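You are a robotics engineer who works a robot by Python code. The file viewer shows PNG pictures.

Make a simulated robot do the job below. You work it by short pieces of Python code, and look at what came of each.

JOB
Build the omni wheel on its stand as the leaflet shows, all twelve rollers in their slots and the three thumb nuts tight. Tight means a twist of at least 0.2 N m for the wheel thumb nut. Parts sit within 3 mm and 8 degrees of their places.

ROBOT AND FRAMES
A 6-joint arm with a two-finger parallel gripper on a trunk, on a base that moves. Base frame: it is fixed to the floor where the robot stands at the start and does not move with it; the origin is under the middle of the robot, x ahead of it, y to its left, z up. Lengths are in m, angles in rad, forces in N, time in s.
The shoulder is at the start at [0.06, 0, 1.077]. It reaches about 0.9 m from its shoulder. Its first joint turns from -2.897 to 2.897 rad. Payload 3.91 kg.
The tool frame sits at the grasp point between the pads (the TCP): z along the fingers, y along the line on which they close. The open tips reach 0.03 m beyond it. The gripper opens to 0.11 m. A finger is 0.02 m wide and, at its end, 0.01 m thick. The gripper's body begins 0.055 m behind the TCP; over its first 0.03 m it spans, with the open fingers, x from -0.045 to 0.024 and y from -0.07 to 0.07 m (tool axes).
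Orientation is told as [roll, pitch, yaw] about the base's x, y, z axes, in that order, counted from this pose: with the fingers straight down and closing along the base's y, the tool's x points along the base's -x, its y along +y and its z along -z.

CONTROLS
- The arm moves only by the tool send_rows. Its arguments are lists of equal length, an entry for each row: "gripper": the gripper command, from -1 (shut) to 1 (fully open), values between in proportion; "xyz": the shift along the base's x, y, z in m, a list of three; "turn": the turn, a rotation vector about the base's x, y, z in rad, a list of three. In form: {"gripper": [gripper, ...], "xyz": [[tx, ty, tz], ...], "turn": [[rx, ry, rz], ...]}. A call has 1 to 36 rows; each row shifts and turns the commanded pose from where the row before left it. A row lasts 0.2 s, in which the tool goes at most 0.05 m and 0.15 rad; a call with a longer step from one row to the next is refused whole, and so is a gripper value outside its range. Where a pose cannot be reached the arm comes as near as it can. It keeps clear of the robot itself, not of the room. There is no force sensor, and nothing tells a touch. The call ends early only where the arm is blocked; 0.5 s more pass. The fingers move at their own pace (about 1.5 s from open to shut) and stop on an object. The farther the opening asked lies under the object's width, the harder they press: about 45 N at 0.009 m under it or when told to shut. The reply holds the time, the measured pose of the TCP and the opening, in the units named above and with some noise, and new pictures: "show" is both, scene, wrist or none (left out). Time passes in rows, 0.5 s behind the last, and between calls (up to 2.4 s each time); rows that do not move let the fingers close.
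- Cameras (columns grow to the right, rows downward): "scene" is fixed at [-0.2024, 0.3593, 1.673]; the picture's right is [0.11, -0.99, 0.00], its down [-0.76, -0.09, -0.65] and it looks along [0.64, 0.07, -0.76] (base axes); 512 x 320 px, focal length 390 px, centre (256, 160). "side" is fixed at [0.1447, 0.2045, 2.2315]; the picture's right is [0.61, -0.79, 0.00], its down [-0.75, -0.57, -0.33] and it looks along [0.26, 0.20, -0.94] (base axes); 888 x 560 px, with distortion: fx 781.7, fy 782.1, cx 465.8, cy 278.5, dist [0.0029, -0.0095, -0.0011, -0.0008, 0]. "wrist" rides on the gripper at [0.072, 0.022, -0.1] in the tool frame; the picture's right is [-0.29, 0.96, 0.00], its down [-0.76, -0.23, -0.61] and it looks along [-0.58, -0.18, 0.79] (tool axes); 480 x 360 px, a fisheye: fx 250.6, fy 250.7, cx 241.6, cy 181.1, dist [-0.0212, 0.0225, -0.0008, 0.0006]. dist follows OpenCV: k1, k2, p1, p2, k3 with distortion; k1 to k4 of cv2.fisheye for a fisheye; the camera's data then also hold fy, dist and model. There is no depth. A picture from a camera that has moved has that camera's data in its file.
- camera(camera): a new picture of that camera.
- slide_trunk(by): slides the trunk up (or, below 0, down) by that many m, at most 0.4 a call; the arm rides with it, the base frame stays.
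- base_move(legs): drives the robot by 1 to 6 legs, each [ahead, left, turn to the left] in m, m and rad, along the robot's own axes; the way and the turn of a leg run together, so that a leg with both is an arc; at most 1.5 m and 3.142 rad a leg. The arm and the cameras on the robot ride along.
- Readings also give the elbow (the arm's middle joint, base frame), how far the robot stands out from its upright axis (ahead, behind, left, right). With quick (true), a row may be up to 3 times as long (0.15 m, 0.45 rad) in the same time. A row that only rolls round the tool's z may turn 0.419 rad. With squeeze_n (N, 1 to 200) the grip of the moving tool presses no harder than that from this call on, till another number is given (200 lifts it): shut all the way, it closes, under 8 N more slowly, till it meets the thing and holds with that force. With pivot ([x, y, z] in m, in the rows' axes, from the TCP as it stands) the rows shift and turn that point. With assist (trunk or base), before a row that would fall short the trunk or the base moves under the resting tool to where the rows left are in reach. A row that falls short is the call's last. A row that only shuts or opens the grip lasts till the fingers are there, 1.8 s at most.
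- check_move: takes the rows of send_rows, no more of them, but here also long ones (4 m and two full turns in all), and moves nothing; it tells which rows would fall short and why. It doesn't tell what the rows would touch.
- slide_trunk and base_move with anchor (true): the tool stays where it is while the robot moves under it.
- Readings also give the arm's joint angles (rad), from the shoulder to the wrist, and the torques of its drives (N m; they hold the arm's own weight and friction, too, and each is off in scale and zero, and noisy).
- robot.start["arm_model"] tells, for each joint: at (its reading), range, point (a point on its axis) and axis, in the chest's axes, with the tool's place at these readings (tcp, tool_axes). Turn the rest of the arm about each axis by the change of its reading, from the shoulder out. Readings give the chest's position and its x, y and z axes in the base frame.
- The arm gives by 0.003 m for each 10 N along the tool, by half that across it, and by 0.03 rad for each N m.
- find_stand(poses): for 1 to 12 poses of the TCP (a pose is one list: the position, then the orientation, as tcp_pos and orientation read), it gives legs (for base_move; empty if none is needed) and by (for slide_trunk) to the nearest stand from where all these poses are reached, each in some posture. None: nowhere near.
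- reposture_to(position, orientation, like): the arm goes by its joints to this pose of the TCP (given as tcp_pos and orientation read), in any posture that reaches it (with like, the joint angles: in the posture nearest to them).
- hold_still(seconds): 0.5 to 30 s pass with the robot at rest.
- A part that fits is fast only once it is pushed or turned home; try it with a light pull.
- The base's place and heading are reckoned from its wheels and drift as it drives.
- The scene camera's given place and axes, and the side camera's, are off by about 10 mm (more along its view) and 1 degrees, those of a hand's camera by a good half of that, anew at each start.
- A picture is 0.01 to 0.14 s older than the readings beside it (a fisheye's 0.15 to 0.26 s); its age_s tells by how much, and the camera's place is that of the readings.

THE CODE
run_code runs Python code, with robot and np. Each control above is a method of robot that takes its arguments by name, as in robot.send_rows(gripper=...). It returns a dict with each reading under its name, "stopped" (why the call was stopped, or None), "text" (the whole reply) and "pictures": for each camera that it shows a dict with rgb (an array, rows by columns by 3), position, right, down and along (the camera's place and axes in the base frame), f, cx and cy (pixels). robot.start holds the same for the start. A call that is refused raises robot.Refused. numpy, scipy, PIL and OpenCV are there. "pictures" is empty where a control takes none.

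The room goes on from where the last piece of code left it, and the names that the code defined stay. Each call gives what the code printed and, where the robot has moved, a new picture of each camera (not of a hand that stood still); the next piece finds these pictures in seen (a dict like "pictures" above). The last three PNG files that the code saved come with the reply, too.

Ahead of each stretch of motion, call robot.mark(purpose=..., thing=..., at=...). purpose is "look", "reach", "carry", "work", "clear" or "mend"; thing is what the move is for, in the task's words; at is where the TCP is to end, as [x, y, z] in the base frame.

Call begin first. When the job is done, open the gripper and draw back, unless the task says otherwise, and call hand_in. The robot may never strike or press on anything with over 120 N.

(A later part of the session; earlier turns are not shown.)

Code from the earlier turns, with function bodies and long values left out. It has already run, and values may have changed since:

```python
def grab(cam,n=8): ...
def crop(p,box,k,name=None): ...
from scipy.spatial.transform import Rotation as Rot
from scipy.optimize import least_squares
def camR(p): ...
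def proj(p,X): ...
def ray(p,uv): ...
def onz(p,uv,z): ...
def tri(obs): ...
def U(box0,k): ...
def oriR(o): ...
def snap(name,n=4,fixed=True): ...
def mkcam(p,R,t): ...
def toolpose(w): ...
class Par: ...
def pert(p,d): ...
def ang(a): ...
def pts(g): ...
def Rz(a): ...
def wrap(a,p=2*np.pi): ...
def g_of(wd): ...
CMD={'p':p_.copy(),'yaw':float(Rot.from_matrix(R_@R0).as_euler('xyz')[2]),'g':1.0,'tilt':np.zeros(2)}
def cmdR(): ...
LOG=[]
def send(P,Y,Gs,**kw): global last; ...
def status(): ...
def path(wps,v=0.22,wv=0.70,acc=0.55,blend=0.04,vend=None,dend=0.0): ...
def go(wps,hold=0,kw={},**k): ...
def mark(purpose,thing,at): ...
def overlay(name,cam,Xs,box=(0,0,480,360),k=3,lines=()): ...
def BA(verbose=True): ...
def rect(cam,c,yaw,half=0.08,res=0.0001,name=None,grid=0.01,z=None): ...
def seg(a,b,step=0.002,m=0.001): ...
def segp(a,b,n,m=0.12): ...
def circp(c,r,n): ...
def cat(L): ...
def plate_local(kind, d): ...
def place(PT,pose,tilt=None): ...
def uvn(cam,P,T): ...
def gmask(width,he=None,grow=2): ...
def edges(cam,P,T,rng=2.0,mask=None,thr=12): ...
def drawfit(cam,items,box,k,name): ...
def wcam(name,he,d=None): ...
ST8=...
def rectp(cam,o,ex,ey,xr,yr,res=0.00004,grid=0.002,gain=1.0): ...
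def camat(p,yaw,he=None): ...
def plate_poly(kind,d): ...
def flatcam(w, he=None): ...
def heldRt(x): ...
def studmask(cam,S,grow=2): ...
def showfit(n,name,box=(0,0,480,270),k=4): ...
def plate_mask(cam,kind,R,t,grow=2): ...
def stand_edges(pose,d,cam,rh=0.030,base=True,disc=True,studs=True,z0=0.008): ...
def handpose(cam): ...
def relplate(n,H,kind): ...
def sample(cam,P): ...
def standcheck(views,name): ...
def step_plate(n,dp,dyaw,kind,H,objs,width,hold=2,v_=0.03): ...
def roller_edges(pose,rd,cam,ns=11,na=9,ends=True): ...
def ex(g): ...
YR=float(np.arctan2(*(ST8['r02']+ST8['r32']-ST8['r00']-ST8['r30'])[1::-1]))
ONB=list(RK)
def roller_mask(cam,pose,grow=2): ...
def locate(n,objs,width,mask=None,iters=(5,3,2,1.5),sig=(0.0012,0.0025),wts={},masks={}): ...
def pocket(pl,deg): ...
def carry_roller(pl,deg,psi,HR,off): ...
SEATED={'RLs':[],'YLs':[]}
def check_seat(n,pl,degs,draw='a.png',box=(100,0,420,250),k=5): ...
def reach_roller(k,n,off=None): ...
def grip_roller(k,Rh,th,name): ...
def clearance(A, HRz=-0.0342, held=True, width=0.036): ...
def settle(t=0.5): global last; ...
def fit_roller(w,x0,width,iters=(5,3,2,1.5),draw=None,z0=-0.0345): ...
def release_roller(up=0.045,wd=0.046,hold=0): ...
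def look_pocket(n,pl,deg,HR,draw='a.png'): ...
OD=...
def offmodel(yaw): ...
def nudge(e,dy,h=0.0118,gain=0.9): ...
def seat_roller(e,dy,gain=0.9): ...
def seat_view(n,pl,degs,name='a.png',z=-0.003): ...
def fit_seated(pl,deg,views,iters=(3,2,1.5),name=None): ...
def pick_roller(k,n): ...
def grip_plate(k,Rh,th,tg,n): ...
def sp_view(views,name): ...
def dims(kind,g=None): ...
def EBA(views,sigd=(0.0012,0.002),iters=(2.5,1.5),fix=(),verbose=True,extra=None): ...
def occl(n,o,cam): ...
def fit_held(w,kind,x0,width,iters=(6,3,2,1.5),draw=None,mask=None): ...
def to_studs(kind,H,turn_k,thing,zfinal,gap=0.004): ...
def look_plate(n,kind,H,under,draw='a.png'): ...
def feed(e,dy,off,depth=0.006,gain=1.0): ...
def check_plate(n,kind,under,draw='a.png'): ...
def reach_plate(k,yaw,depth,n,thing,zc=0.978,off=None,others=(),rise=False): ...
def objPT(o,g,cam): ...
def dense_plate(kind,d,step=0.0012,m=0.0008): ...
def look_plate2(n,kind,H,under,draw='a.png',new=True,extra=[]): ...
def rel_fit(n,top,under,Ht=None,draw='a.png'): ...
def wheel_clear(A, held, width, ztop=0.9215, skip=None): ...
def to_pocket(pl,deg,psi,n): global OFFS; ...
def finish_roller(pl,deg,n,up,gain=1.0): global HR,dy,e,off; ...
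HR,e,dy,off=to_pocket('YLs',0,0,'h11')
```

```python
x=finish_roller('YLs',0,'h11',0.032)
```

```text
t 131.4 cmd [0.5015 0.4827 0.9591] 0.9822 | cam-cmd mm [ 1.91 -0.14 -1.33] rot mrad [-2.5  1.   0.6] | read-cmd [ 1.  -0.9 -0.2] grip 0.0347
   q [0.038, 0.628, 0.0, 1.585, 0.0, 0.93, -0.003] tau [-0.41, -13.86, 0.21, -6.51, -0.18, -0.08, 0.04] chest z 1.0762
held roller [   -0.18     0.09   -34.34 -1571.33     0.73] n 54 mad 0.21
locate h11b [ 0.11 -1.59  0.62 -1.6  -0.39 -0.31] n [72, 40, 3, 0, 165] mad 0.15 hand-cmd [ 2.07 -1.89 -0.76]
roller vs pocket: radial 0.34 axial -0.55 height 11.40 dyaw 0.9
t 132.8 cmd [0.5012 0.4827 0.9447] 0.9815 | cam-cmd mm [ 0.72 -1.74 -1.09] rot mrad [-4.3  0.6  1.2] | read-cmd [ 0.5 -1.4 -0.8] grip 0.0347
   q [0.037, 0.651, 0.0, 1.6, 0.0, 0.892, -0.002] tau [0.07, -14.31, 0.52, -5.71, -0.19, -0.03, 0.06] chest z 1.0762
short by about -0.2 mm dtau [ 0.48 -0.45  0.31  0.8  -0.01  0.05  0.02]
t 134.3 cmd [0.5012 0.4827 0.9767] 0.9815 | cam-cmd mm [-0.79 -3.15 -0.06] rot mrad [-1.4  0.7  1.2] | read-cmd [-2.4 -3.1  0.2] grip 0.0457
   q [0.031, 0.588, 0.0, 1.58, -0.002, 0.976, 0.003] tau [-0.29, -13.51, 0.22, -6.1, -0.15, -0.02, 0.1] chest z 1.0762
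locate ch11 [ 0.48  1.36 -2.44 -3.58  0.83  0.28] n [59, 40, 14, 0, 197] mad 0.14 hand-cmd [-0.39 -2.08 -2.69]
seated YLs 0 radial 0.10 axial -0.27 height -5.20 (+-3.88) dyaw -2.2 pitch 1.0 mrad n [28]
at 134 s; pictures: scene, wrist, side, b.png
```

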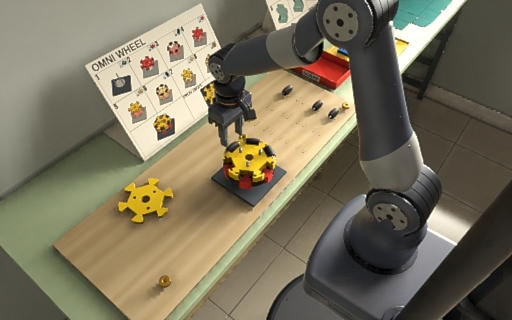

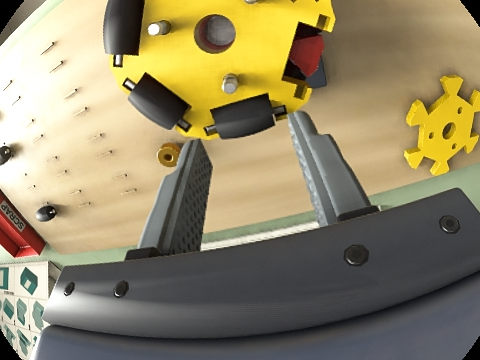

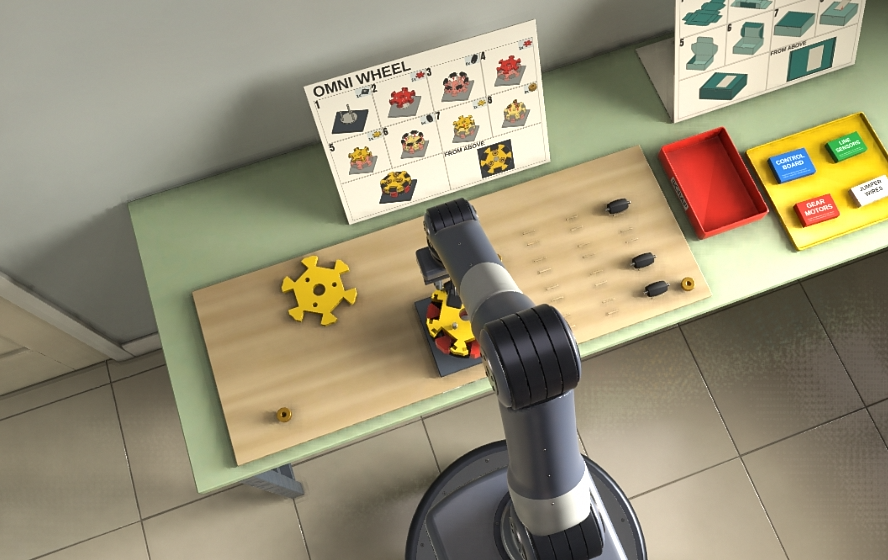

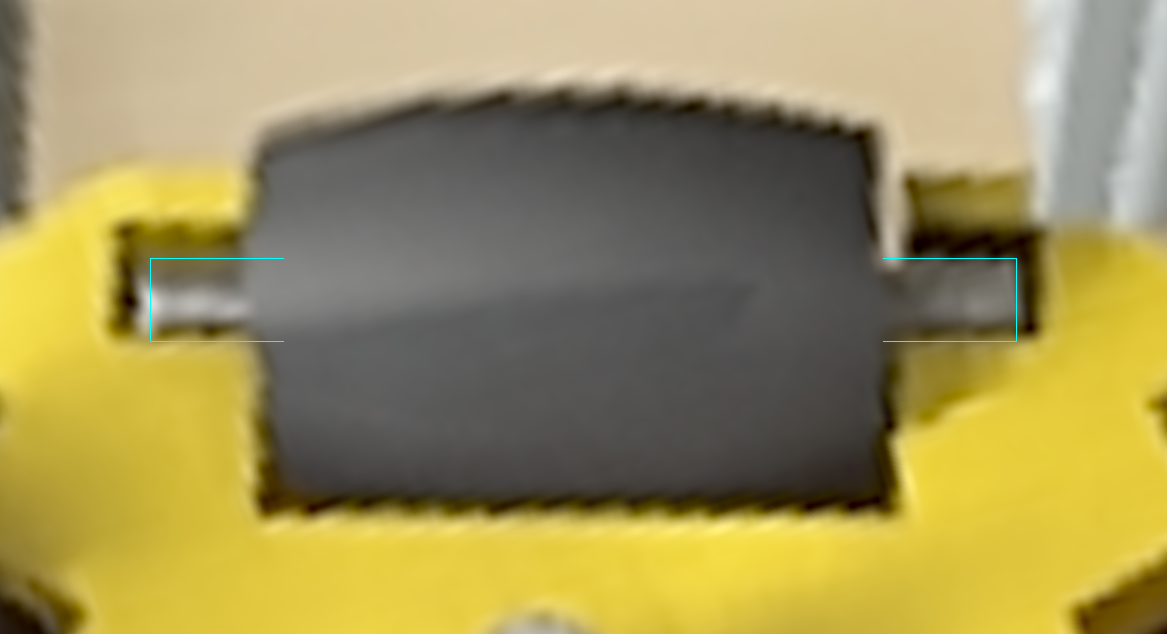

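```python
OD[:]=OD+[(0.9835,[0.1,-2.1,1.0]),(1.507,[0.06,-1.06,1.0]),(0.46,[-1.04,-0.6,0.9])]; print(offmodel(0.983)*1e3)
HR=pick_roller('r22','g12')
HR,e,dy,off=to_pocket('YLs',180,0,'h12')
```

```text
[-0.0861 -2.1602  0.5113]
clearance 0.0145
t 137.9 cmd [0.7723 0.2406 0.875 ] 0.9855 | cam-cmd mm [-1.5  -4.92  2.33] rot mrad [-0.1 -5.3 -2.8] | read-cmd [-2.5 -5.1  2.4] grip 0.0348
   q [0.785, 0.951, 0.0, 1.283, -0.003, 0.904, -0.75] tau [0.0, -14.21, -0.12, -4.71, -0.2, -0.38, 0.1] chest z 1.0769
held roller [    3.84     0.06   -34.35 -1570.63    -0.13] n 50 mad 0.16
locate g12 [-0.46 -1.53  0.22 -0.9   0.09 -0.25] n [0, 39] mad 0.21 hand-cmd [-1.96 -6.54  2.51]
map roller in hand [  4.13  -0.82 -35.02]
held roller [    3.89     0.05   -34.45 -1570.68    -0.12] n 50 mad 0.19
dmin 0.05862955979444311 zc 0.9888418248941836
clearance 0.0293 0.009
t 141.5 cmd [0.4365 0.383  0.9608] 0.983 | cam-cmd mm [ 0.5  -2.31  0.68] rot mrad [-4.1  1.3  1.9] | read-cmd [-0.2 -3.2  1.1] grip 0.0348
   q [0.038, 0.375, 0.0, 1.988, 0.0, 0.782, -0.007] tau [-0.1, -8.16, 0.49, -5.45, -0.19, -0.16, 0.09] chest z 1.0769
held roller [    3.75     0.     -34.19 -1571.33    -0.23] n 49 mad 0.16
locate h12 [-0.37 -0.52  0.31  0.22  2.81 -0.66] n [31, 0, 37, 14] mad 0.29 hand-cmd [-0.08 -2.84  0.87]
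roller vs pocket: radial 0.83 axial 0.36 height 14.97 dyaw 1.0
at 142 s; pictures: scene, wrist, side, a.png
```

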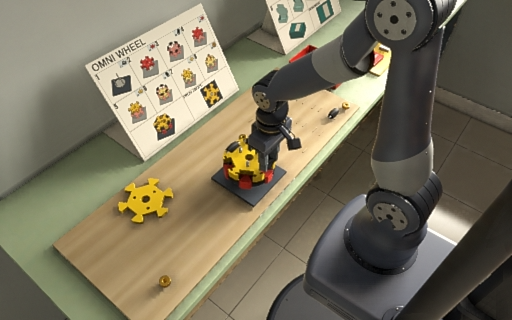

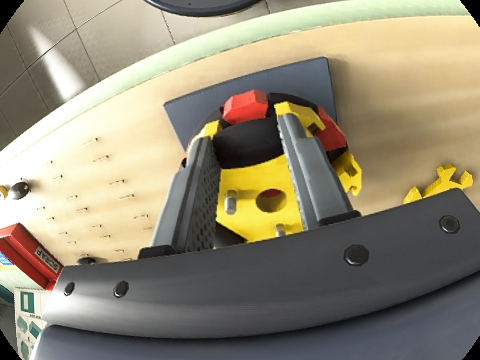

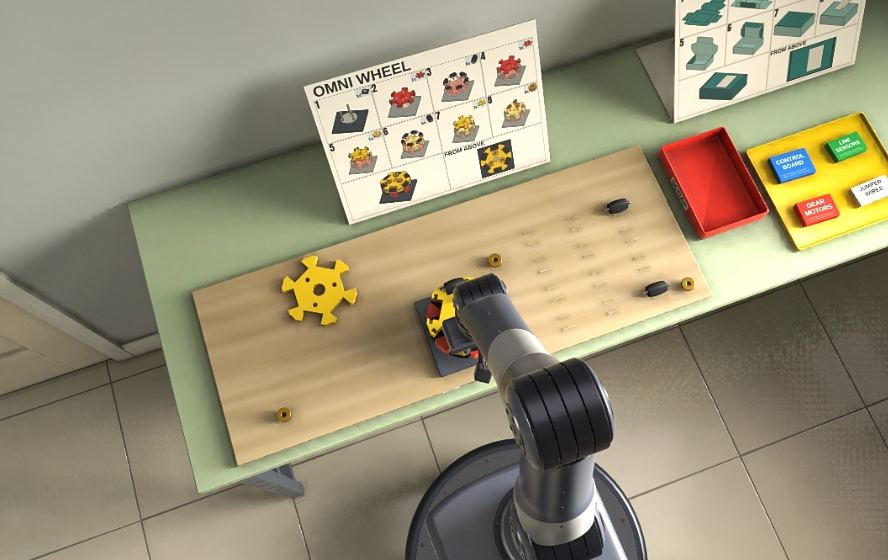

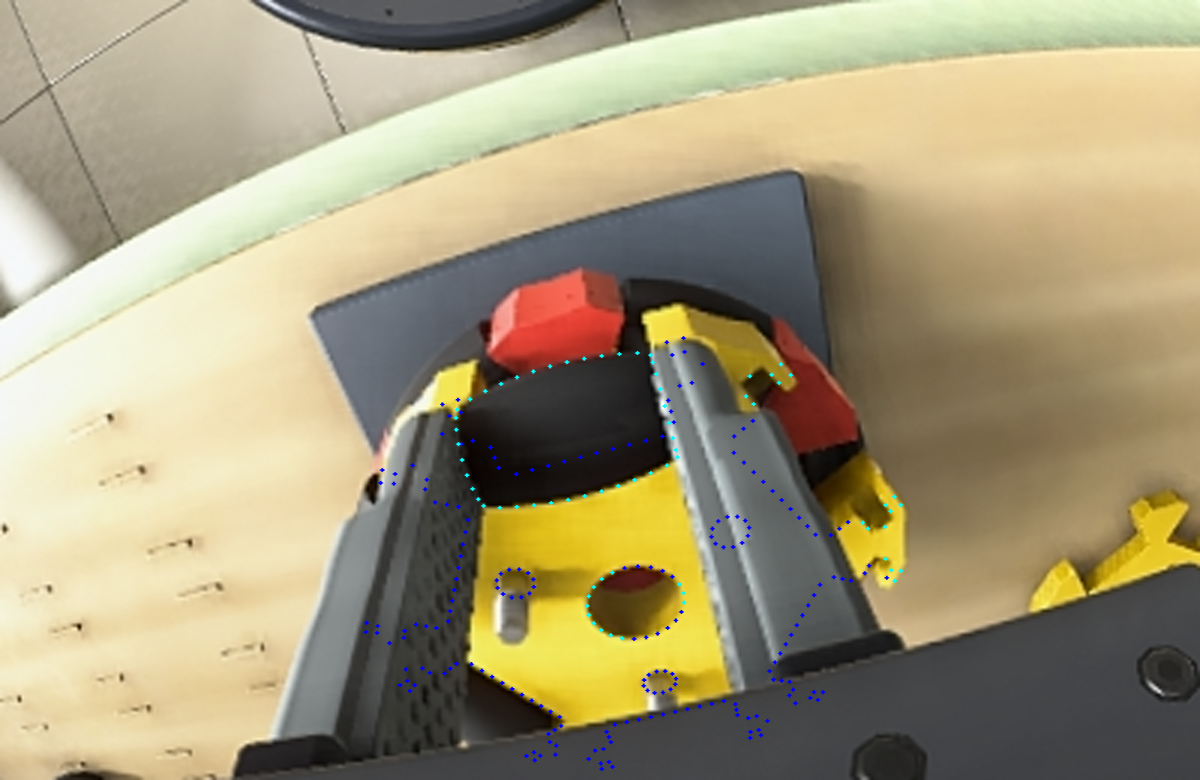

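```python
x=finish_roller('YLs',180,'h12',0.032,gain=0.8)
```

```text
t 142.7 cmd [0.4366 0.3837 0.9429] 0.9822 | cam-cmd mm [ 0.78 -2.38  1.12] rot mrad [-1.9  1.9  1.4] | read-cmd [-0.3 -1.7  0.9] grip 0.0348
   q [0.04, 0.421, 0.0, 2.0, 0.0, 0.723, -0.009] tau [0.85, -8.11, 0.1, -3.76, -0.27, -0.06, 0.05] chest z 1.077
short by about 0.2 mm dtau [ 0.95  0.05 -0.39  1.69 -0.08  0.1  -0.04]
t 144.1 cmd [0.4366 0.3837 0.9749] 0.9822 | cam-cmd mm [-0.56 -2.19 -1.81] rot mrad [-0.8  1.7  2.7] | read-cmd [-0.8 -2.5 -0.6] grip 0.0457
   q [0.038, 0.344, 0.0, 1.976, 0.0, 0.824, -0.007] tau [-0.4, -7.41, 0.18, -5.65, -0.2, -0.06, 0.15] chest z 1.0769
locate ch12 [ 0.54  0.25 -3.46 -1.11  0.08  0.07] n [26, 0, 35, 28] mad 0.24 hand-cmd [-0.03 -2.03 -5.32]
seated YLs 180 radial 1.96 axial -1.65 height 3.35 (+-0.60) dyaw -10.1 pitch -15.6 mrad n [41]
at 144 s; pictures: scene, wrist, side, b.png
```

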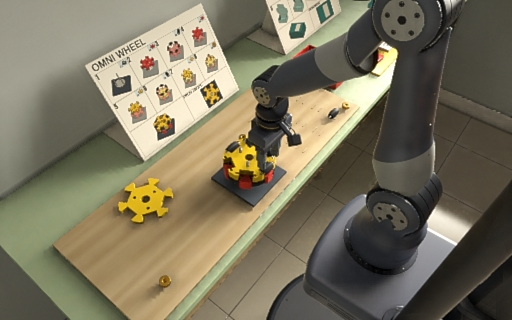

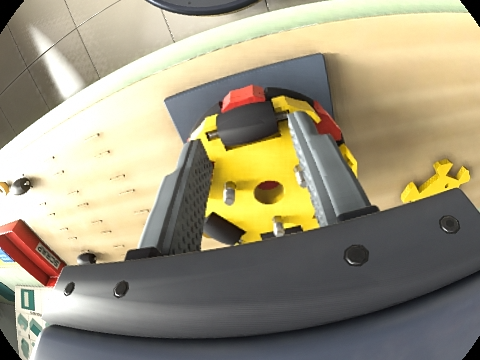

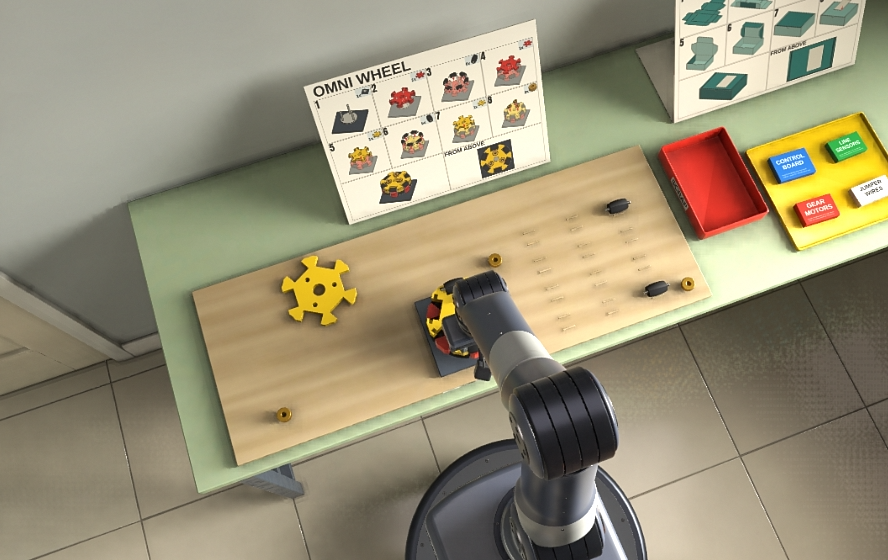

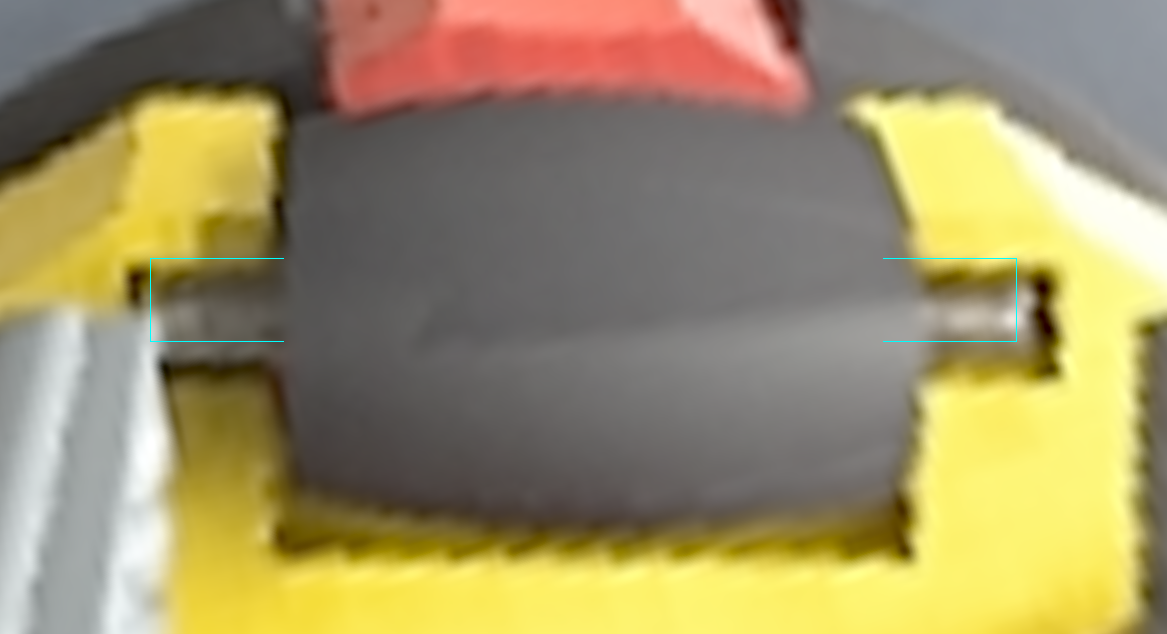

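```python
HR=pick_roller('r32','g13')
HR,e,dy,off=to_pocket('YLs',120,-60,'h13')
```

```text
clearance 0.0314
STOPPED stopped in row 14: the arm was blocked; the commanded pose is now the measured one time_s: 148.0
tcp_pos: [0.7429, 0.186, 0.8839]
orientation: [-0.017, -0.009, 0.988]
grip_width: 0.0268
joint angles: [0.869, 0.862, 0.0, 1.44, -0.007, 0.822, -0.834]
joint torques: [0.16, -14.06, 0.38, -4.03, -0.07, -0.12, 0.08]
elbow: [0.5085, 0.1542, 1.3392]
joints allow a turn about the tool's z of: [3.84, -2.094]
trunk travel left (down, up): [-0.517, 0.073]
robot x, y, heading: [0.226, 0.0645, 1.021]
stands out: [0.433, 0.296, 0.296, 0.431]
chest position: [0.2258, 0.0638, 1.0768]
chest axes: [[0.5258, 0.8506, -0.0003], [-0.8506, 0.5258, 0.0003], [0.0004, 0.0001, 1.0]]
stopped in row 14: the arm was blocked; the commanded pose is now the measured one
Traceback (most recent call last):
  File "code88", line 1, in <module>
    HR=pick_roller('r32','g13')
  File "code55", line 14, in pick_roller
    mark('reach','roller',np.r_[rp[:2],gz]); send(A[:,:3],A[:,3],A[:,4]); status(); ONB.remove(k); assert 0.033<last['grip_width']<0.037
                                             ~~~~^^^^^^^^^^^^^^^^^^^^^^^
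  File "code12", line 22, in send
    if r['stopped']: print('STOPPED',r['stopped'],r['text']); raise RuntimeError('stopped')
                                                              ^^^^^^^^^^^^^^^^^^^^^^^^^^^^^
RuntimeError: stopped
at 148 s; pictures: scene, wrist, side
```

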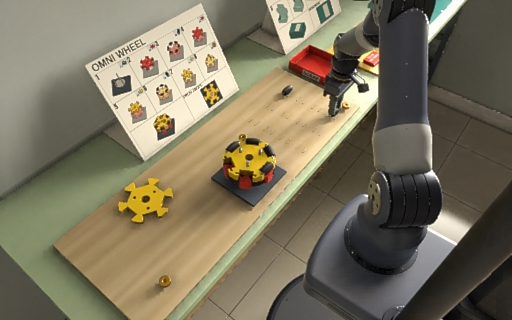

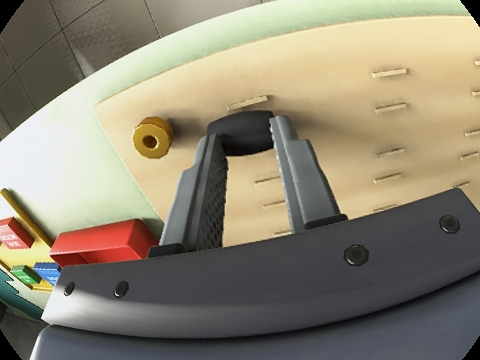

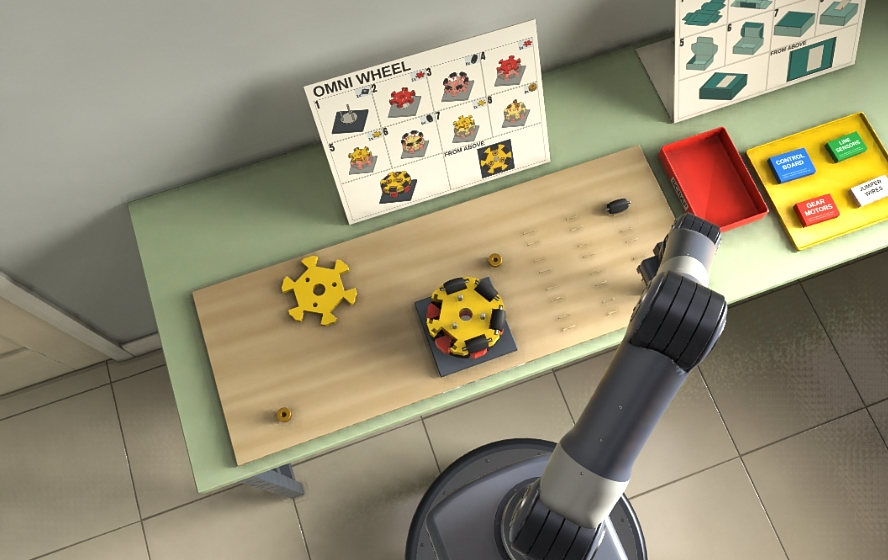

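```python
print(CMD)
v=snap('x13',fixed=False)
hr=fit_roller(v['w'],[0,0,-0.041,-np.pi/2,0],0.0268,iters=(8,6,4,3,2,1.5),z0=-0.0415)
c0=flatcam(v['w']); drawfit(c0,[(proj(c0,roller_edges(hr,ST8['rd'],c0)[0]),[True]*99)],(110,70,350,210),6,'a.png')
for i in range(6):
    r=robot.camera(camera='wrist'); pw,Rw=toolpose(r['pictures']['wrist']); print(r.get('tcp_pos'),r.get('orientation'),pw.round(4),(Rot.from_matrix(Rw@CMD['R'].T).as_rotvec()*1e3).round(1),r.get('time_s'))
```

```text
{'p': array([0.7389, 0.1906, 0.875 ]), 'yaw': 0.9855015124049892, 'g': -0.5454545454545454, 'tilt': array([0., 0.]), 'R': array([[-0.5524, -0.8335,  0.    ],
       [-0.8335,  0.5524,  0.    ],
       [ 0.    ,  0.    , -1.    ]])}
held roller [    1.21    -0.01   -41.52 -1574.83    -2.3 ] n 34 mad 0.66
None None [0.7438 0.1866 0.8838] [ -1.1 -18.8   0.4] None
None None [0.7438 0.1866 0.8838] [ -1.1 -18.8   0.4] None
None None [0.7438 0.1866 0.8838] [ -1.1 -18.8   0.4] None
None None [0.7438 0.1866 0.8838] [ -1.1 -18.8   0.4] None
None None [0.7438 0.1866 0.8838] [ -1.1 -18.8   0.4] None
None None [0.7438 0.1866 0.8838] [ -1.1 -18.8   0.4] None
at 148 s; pictures: a.png
```

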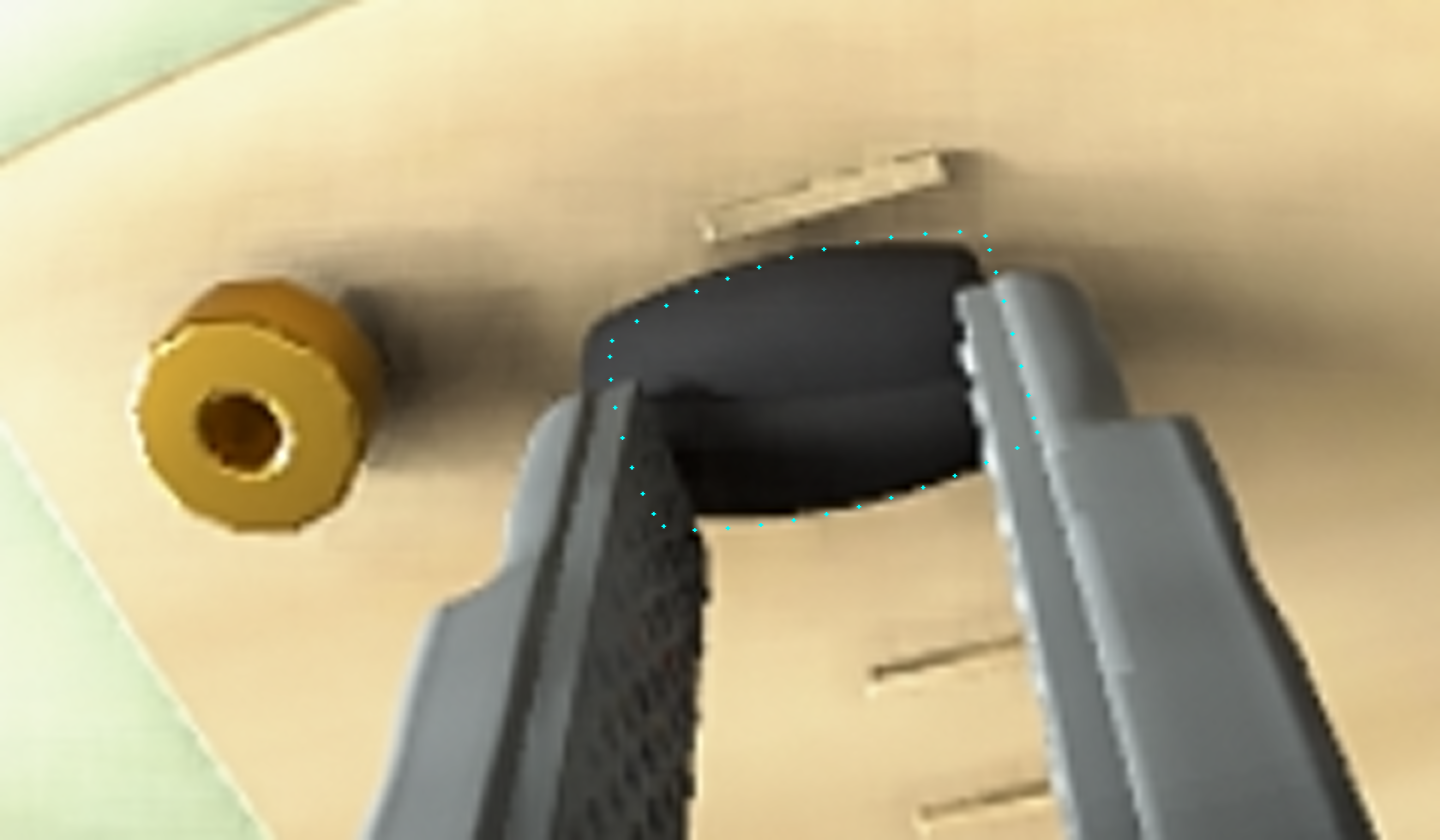

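```python
def fit_free_roller(w,x0,width,iters=(6,4,3,2,1.5)):
    c=flatcam(w); x=np.array(x0,float); mk=gmask(width,ST8['he'],1); x0=x.copy()
    for rng in iters:
        P,T=roller_edges(x,ST8['rd'],c,ns=25,na=15); e,n,ok=edges(c,P,T,rng,mk,thr=8)
        def res(x): 
            rr=((proj(c,roller_edges(x,ST8['rd'],c,ns=25,na=15)[0])-e)*n).sum(1)[ok]/0.5/max(1,rng/2)
            return np.r_[np.sign(rr)*np.sqrt(np.log1p(rr**2)),(x-x0)/[0.005,0.005,0.001,0.03,0.03]]
        sol=least_squares(res,x,x_scale=0.001); x=sol.x
    print('roller in hand',(x*1e3).round(2),'n',ok.sum(),'mad',(1.48*np.median(np.abs(sol.fun))*0.5).round(2)); return x
hr=fit_free_roller(v['w'],[0.001,-0.002,-0.0418,-np.pi/2,0],0.0268)
drawfit(c0,[(proj(c0,roller_edges(hr,ST8['rd'],c0)[0]),[True]*99)],(110,70,350,210),6,'a.png')
r=robot.check_move(gripper=[-0.1],xyz=[[0,0,0.004]],turn=[[0,0,0]]); print(r)
```

```text
roller in hand [    0.16    -2.11   -40.41 -1629.06   -63.06] n 52 mad 0.28
{'stopped': None, 'text': 'every row is in reach', 'every row is in reach': '', 'pictures': {}}
at 148 s; pictures: scene, wrist, side, a.png
```

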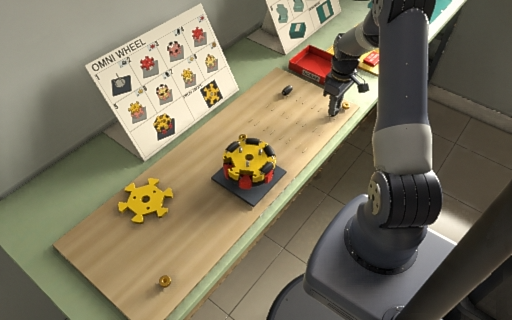

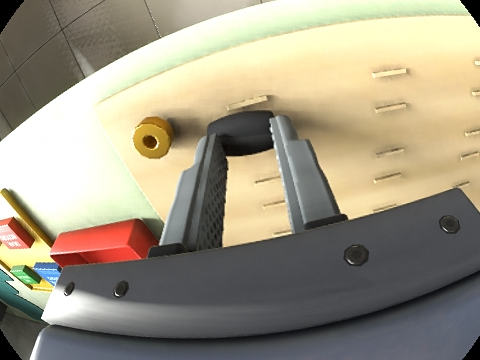

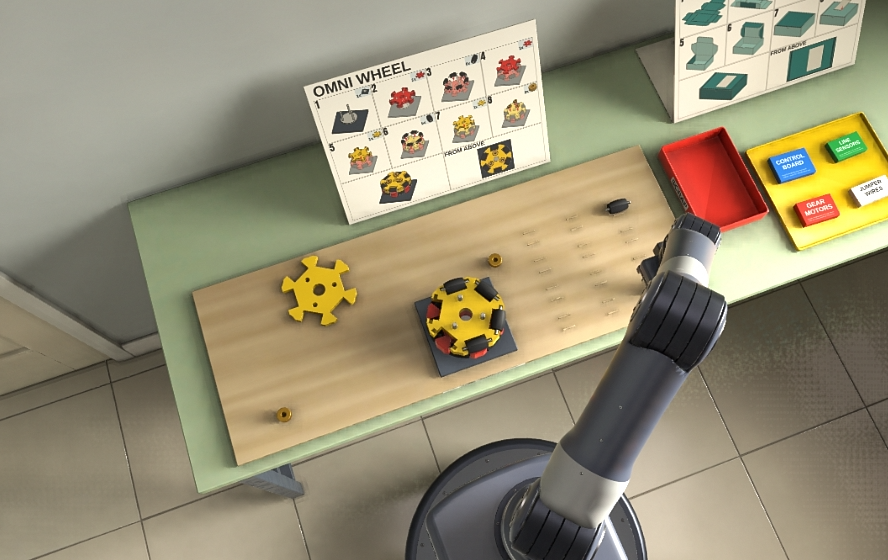

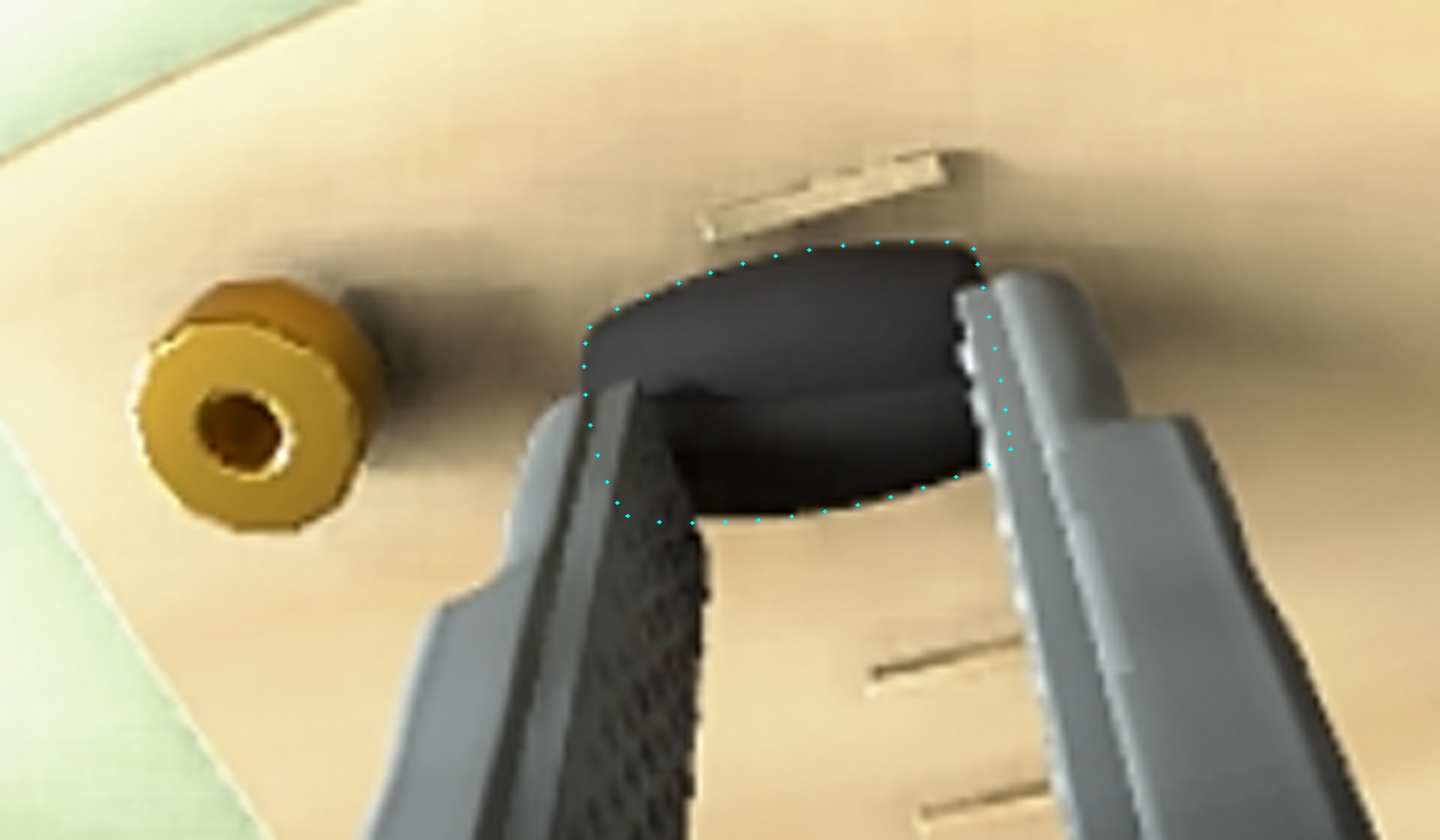

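```python
mark('mend','roller',[0.7455,0.184,0.877])
CMD['p']=np.array([0.7433,0.1868,0.8835]); CMD['yaw']=0.9865
d=Rz(CMD['yaw'])@np.array([0,-0.002,0])
r=robot.send_rows(gripper=[g_of(0.0268),g_of(0.054),g_of(0.054),g_of(0.054)],xyz=[[0,0,0.004],[d[0],d[1],0.003],[0,0,0],[0,0,0]],turn=[[0.0008,0.0085,0],[0.0007,0.0085,0],[0,0,0],[0,0,0]],show='wrist')
last=r; CMD['p']=CMD['p']+d+[0,0,0.007]; CMD['g']=g_of(0.054); CMD['R']=cmdR()
LOG.append(dict(cmd=CMD['p'].copy(),yaw=CMD['yaw'],g=CMD['g'],cam=toolpose(r['pictures']['wrist']),r={k:r[k] for k in r if k not in('pictures','text')})); status(); print(r['stopped'],r['orientation'])
v=snap('x13b',fixed=False); hr=fit_free_roller(v['w'],[0.001,0,-0.0485,-np.pi/2-0.03,0],last['grip_width'],iters=(8,6,4,3,2,1.5))
c0=flatcam(v['w']); drawfit(c0,[(proj(c0,roller_edges(hr,ST8['rd'],c0)[0]),[True]*99)],(110,70,350,210),6,'a.png')
```

```text
t 149.0 cmd [0.745  0.1857 0.8905] 0.9865 | cam-cmd mm [-1.38 -0.36  1.81] rot mrad [-2.2 -3.7 -1.2] | read-cmd [-2.4 -0.4  1.4] grip 0.0545
   q [0.873, 0.852, 0.0, 1.429, -0.005, 0.859, -0.84] tau [-0.16, -16.23, 0.62, -5.72, -0.18, -0.12, 0.15] chest z 1.0769
None [-0.003, 0.002, 0.988]
roller in hand [    2.17    -0.38   -48.94 -1568.32    -7.86] n 79 mad 0.16
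at 149 s; pictures: scene, wrist, side, a.png
```

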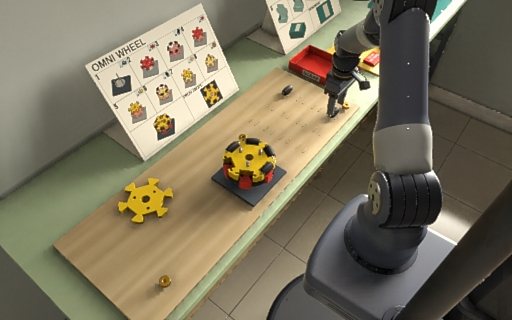

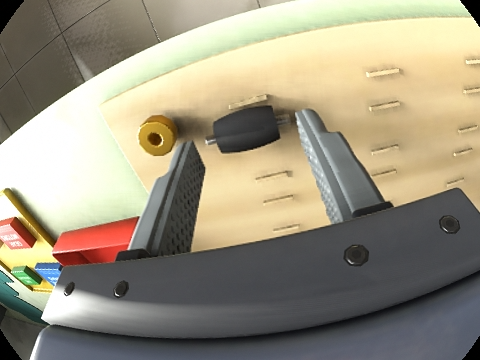

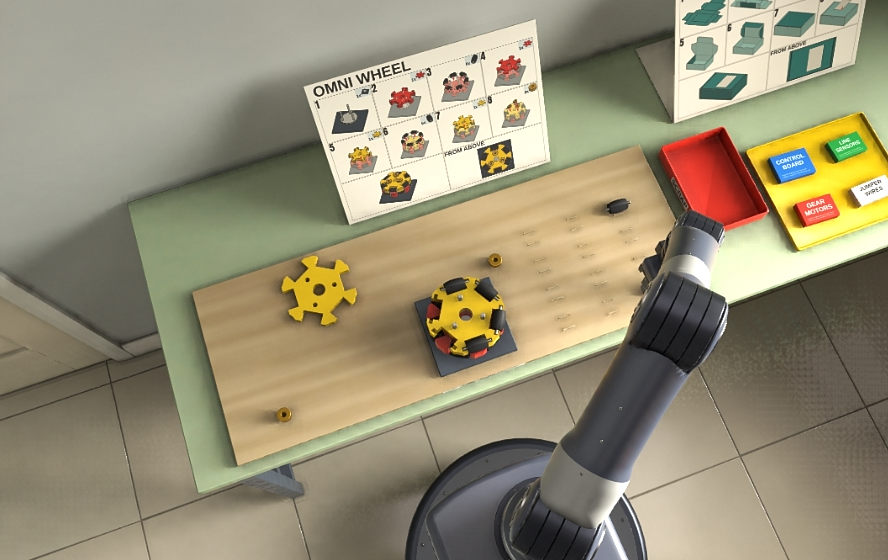

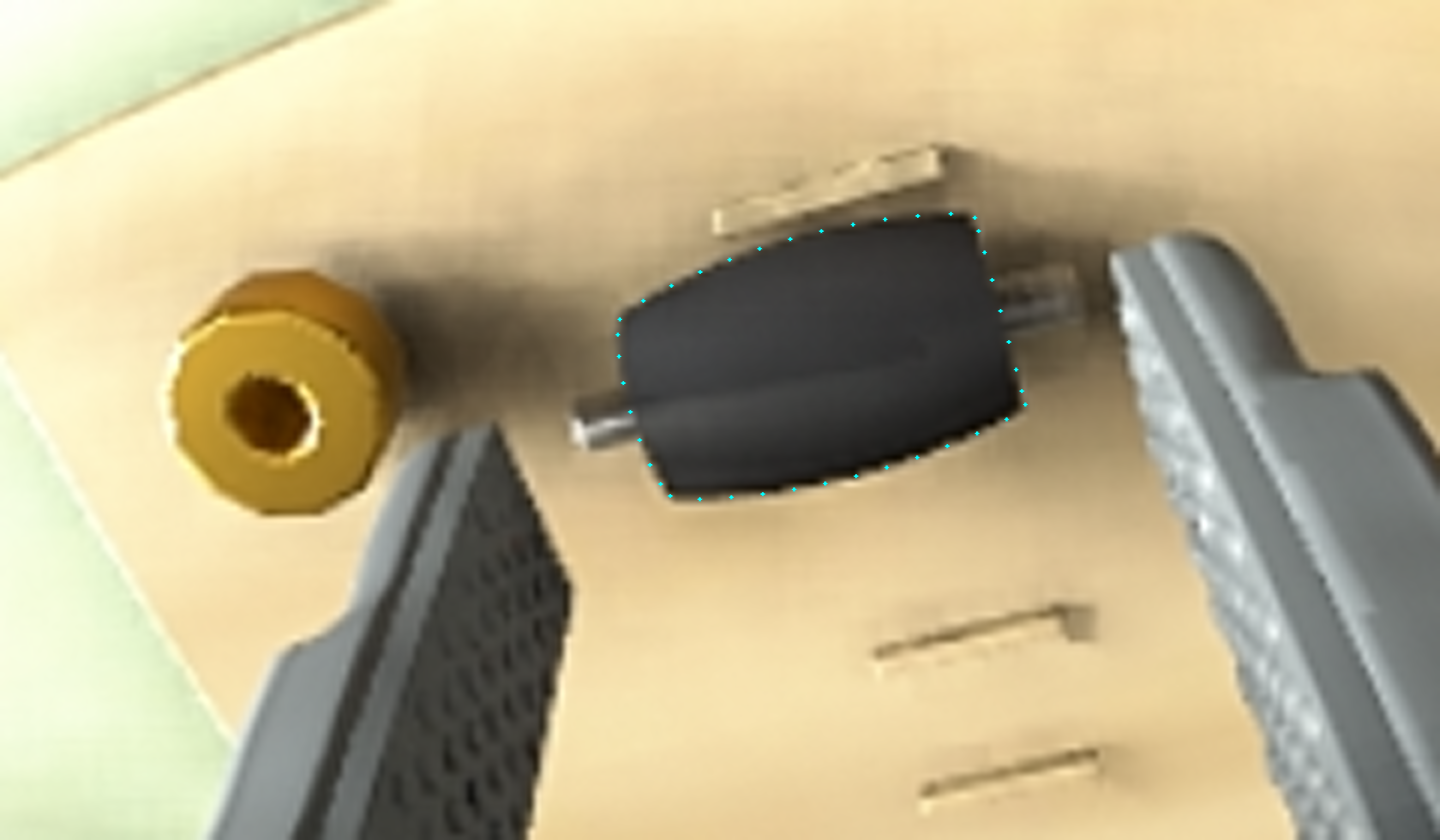

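```python
tg=CMD['p']+Rz(CMD['yaw'])@np.array([0.0015,-0.0004,-0.0149]); y=CMD['yaw']
mark('reach','roller',tg+[0,0,0.0015])
A=path([(tg,y,g_of(0.048))],v=0.05); A=np.vstack([A,A[-1],np.r_[tg,y,g_of(0.025)]])
send(A[:,:3],A[:,3],A[:,4]); status(); ONB.remove('r32'); assert 0.033<last['grip_width']<0.037
v=snap('g13',fixed=False); HR=fit_roller(v['w'],[0.0005,0,-0.0342,-np.pi/2,0],last['grip_width'],iters=(7,5,3,2,1.5))
HR,e,dy,off=to_pocket('YLs',120,-60,'h13')
```

```text
t 150.2 cmd [0.7461 0.1867 0.8756] 0.9865 | cam-cmd mm [0.1  1.22 2.06] rot mrad [ 1.  -1.9  0.5] | read-cmd [-1.1 -0.   0.7] grip 0.0345
   q [0.869, 0.887, 0.0, 1.421, 0.0, 0.834, -0.84] tau [0.05, -15.2, 0.45, -4.59, -0.13, -0.08, 0.11] chest z 1.077
held roller [   -1.22     0.03   -34.29 -1572.55    -2.03] n 55 mad 0.25
dmin 0.029387890763719737 zc 0.99
clearance 0.01 0.0091
t 153.9 cmd [0.4147 0.4378 0.9606] -0.0642 | cam-cmd mm [-1.66 -2.52  1.39] rot mrad [2.3 1.7 1.2] | read-cmd [-2.3 -1.7  0.3] grip 0.0345
   q [-0.099, 0.445, 0.0, 1.876, 0.005, 0.819, 1.176] tau [-0.02, -10.43, 0.11, -5.58, -0.12, 0.02, 0.06] chest z 1.0763
held roller [   -1.52     0.     -33.82 -1570.17    -1.17] n 55 mad 0.38
locate h13 [-0.2   1.51  0.15 -0.38 -0.67  0.92] n [39, 0, 28] mad 0.21 hand-cmd [-1.78 -0.98  1.59]
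roller vs pocket: radial 1.38 axial -0.74 height 15.77 dyaw 1.6
at 154 s; pictures: scene, wrist, side, a.png
```

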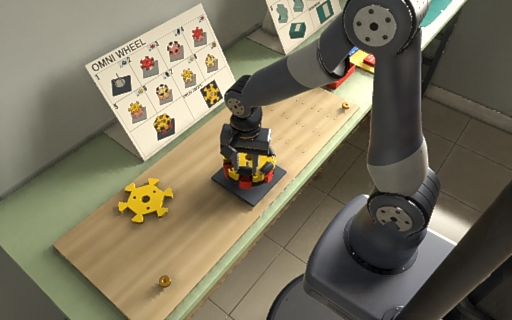

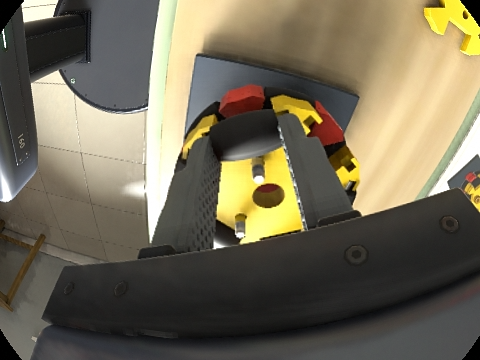

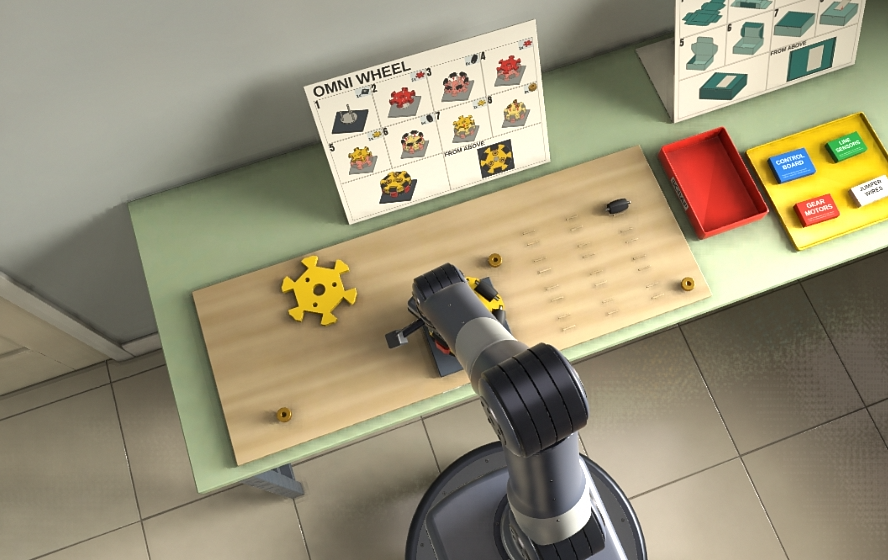

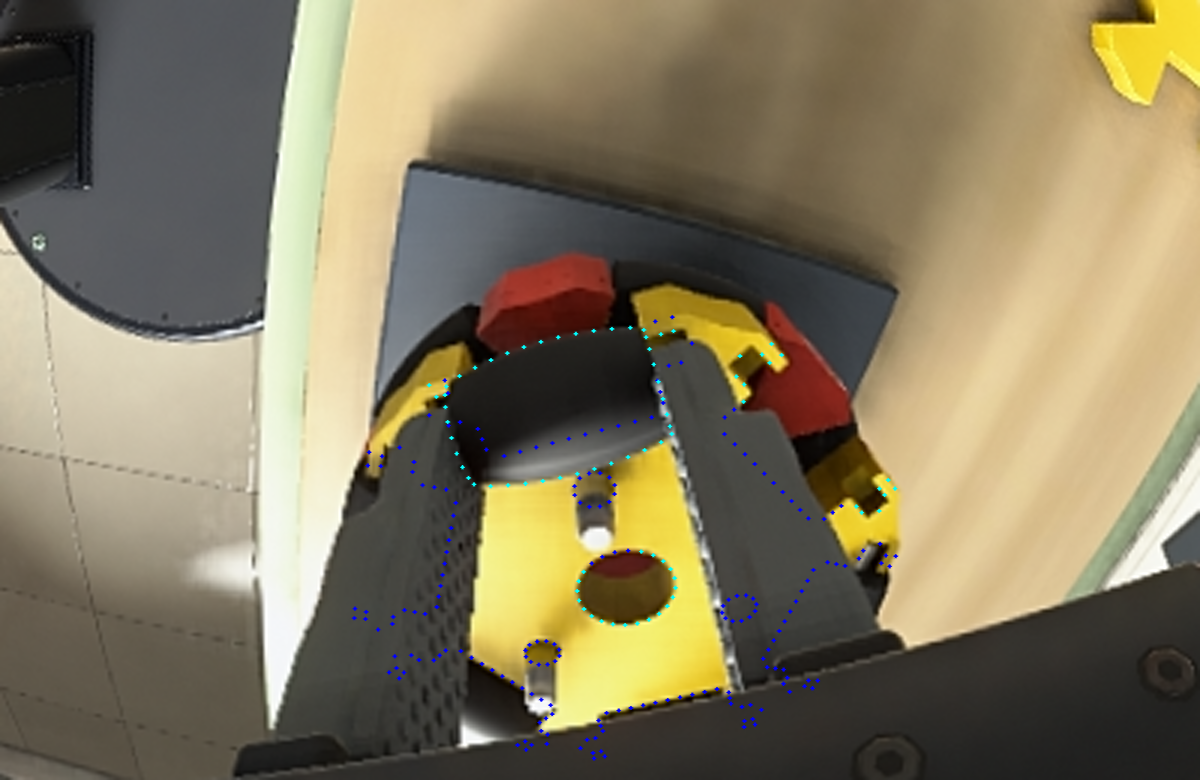

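```python
x=finish_roller('YLs',120,'h13',0.032,gain=0.85)
```

```text
t 155.1 cmd [0.4158 0.4371 0.9419] -0.0655 | cam-cmd mm [-0.93 -0.92  1.95] rot mrad [0.1 1.1 2.8] | read-cmd [-1.6  0.   2. ] grip 0.0345
   q [-0.099, 0.492, 0.0, 1.883, 0.002, 0.766, 1.178] tau [-0.96, -8.42, 0.4, -4.89, -0.04, -0.55, 0.14] chest z 1.0765
short by about 0.4 mm dtau [-0.94  2.01  0.29  0.69  0.08 -0.57  0.08]
t 157.3 cmd [0.4158 0.4371 0.9739] -0.0655 | cam-cmd mm [-1.68  0.49  0.2 ] rot mrad [-0.9 -0.7  1.4] | read-cmd [-3.7 -0.3  0.4] grip 0.0457
   q [-0.103, 0.422, 0.0, 1.857, 0.0, 0.862, 1.182] tau [0.24, -9.16, 0.24, -5.97, -0.1, -0.12, 0.07] chest z 1.0763
locate ch13 [-1.56  0.55  0.96  0.03  0.48  2.81] n [33, 0, 36] mad 0.21 hand-cmd [-3.23  1.21  1.14]
seated YLs 120 radial -0.57 axial -0.44 height -5.11 (+-3.94) dyaw -3.8 pitch -0.4 mrad n [25]
at 157 s; pictures: scene, wrist, side, b.png
```

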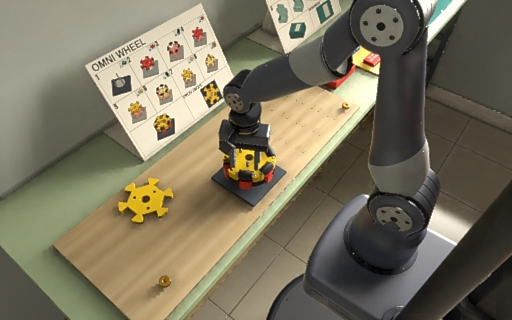

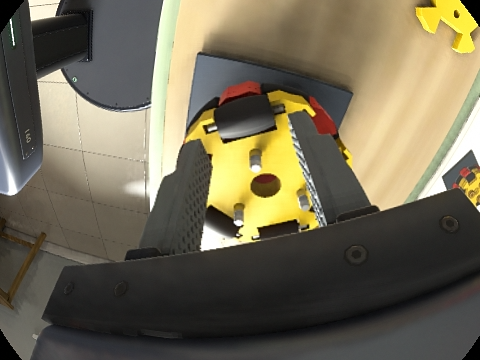

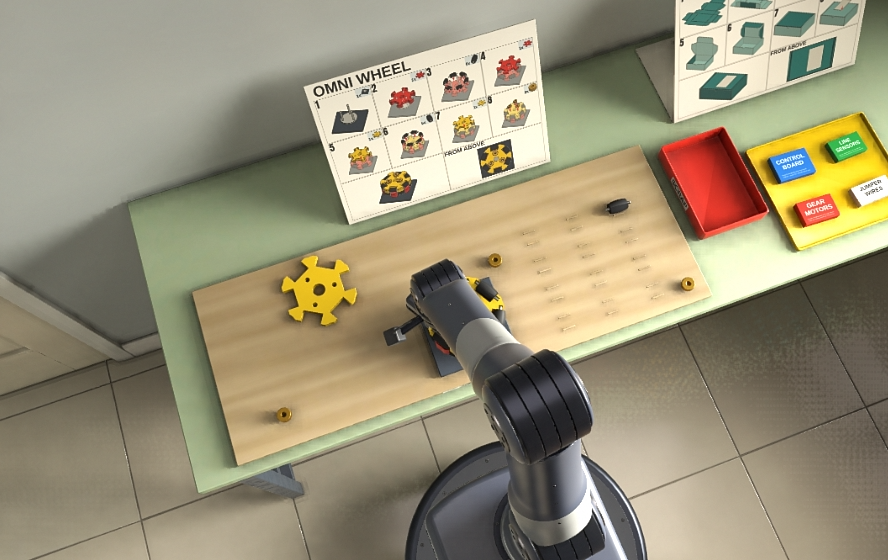

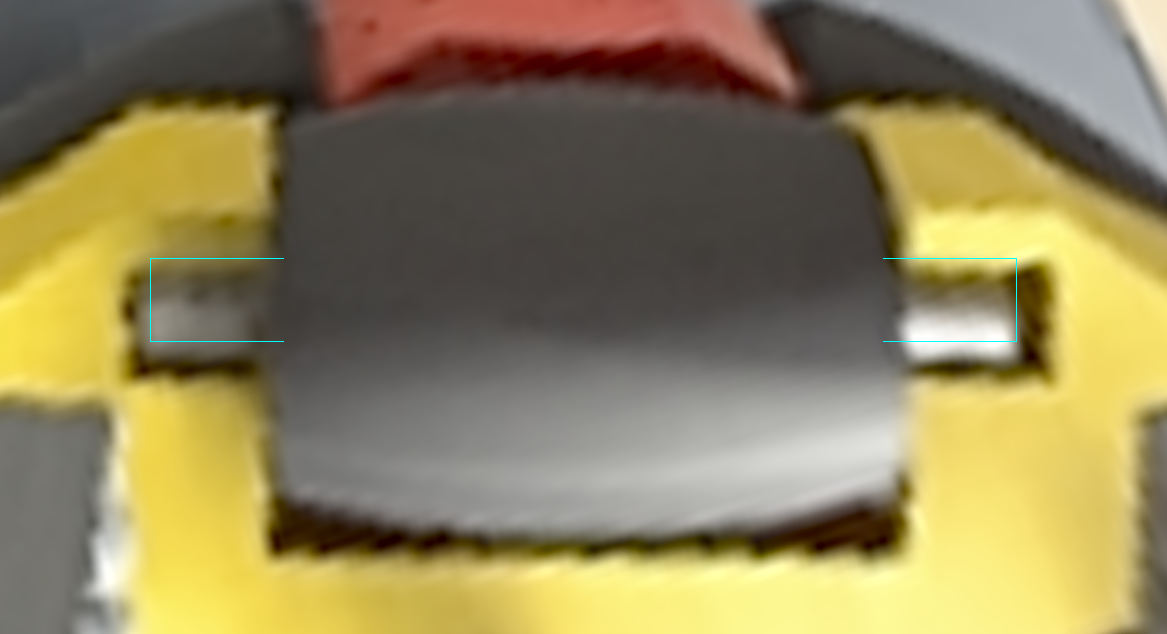

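```python
rp=ST8['r02']; off=np.array([0.0005,-0.0015,0.0018]); yaw=YR+np.pi/2; g=g_of(0.051)
pre=np.r_[rp[:2],rp[2]+0.049]-off; p0=CMD['p'].copy(); a=p0[:2]; b=pre[:2]
wps=[(np.r_[a+(b-a)*0.33,0.977],CMD['yaw']+(yaw-CMD['yaw'])*0.4,g),(np.r_[b,0.94],yaw,g),(pre,yaw,g)]
A=path(wps,blend=0.03,vend=0.05,dend=0.008); OFFS=off; print(clearance(A,held=False,width=0.051),wheel_clear(A,False,0.051))
mark('reach','roller',np.r_[rp[:2],rp[2]+0.0343]); go(wps,blend=0.03,vend=0.05,dend=0.008,hold=1)
v=snap('x14',fixed=False); hr=fit_free_roller(v['w'],[0,0,-0.049,-np.pi/2,0],last['grip_width'],iters=(10,8,6,4,3,2,1.5))
c0=flatcam(v['w']); drawfit(c0,[(proj(c0,roller_edges(hr,ST8['rd'],c0)[0]),[True]*99)],(110,70,350,210),5,'a.png')
```

```text
0.01605807977394602 0.022370154780299578
t 160.9 cmd [0.8399 0.3382 0.8897] 0.9855 | cam-cmd mm [ 0.18 -0.97 -0.39] rot mrad [-1.5 -1.3  0.4] | read-cmd [-0.5 -1.8 -0.8] grip 0.0507
   q [0.653, 1.157, 0.0, 0.801, -0.002, 1.18, -0.62] tau [0.14, -21.8, 0.36, -7.25, -0.17, -0.1, 0.07] chest z 1.0757
roller in hand [    1.81     0.65   -47.82 -1568.27    -2.74] n 62 mad 0.23
at 161 s; pictures: scene, wrist, side, a.png
```

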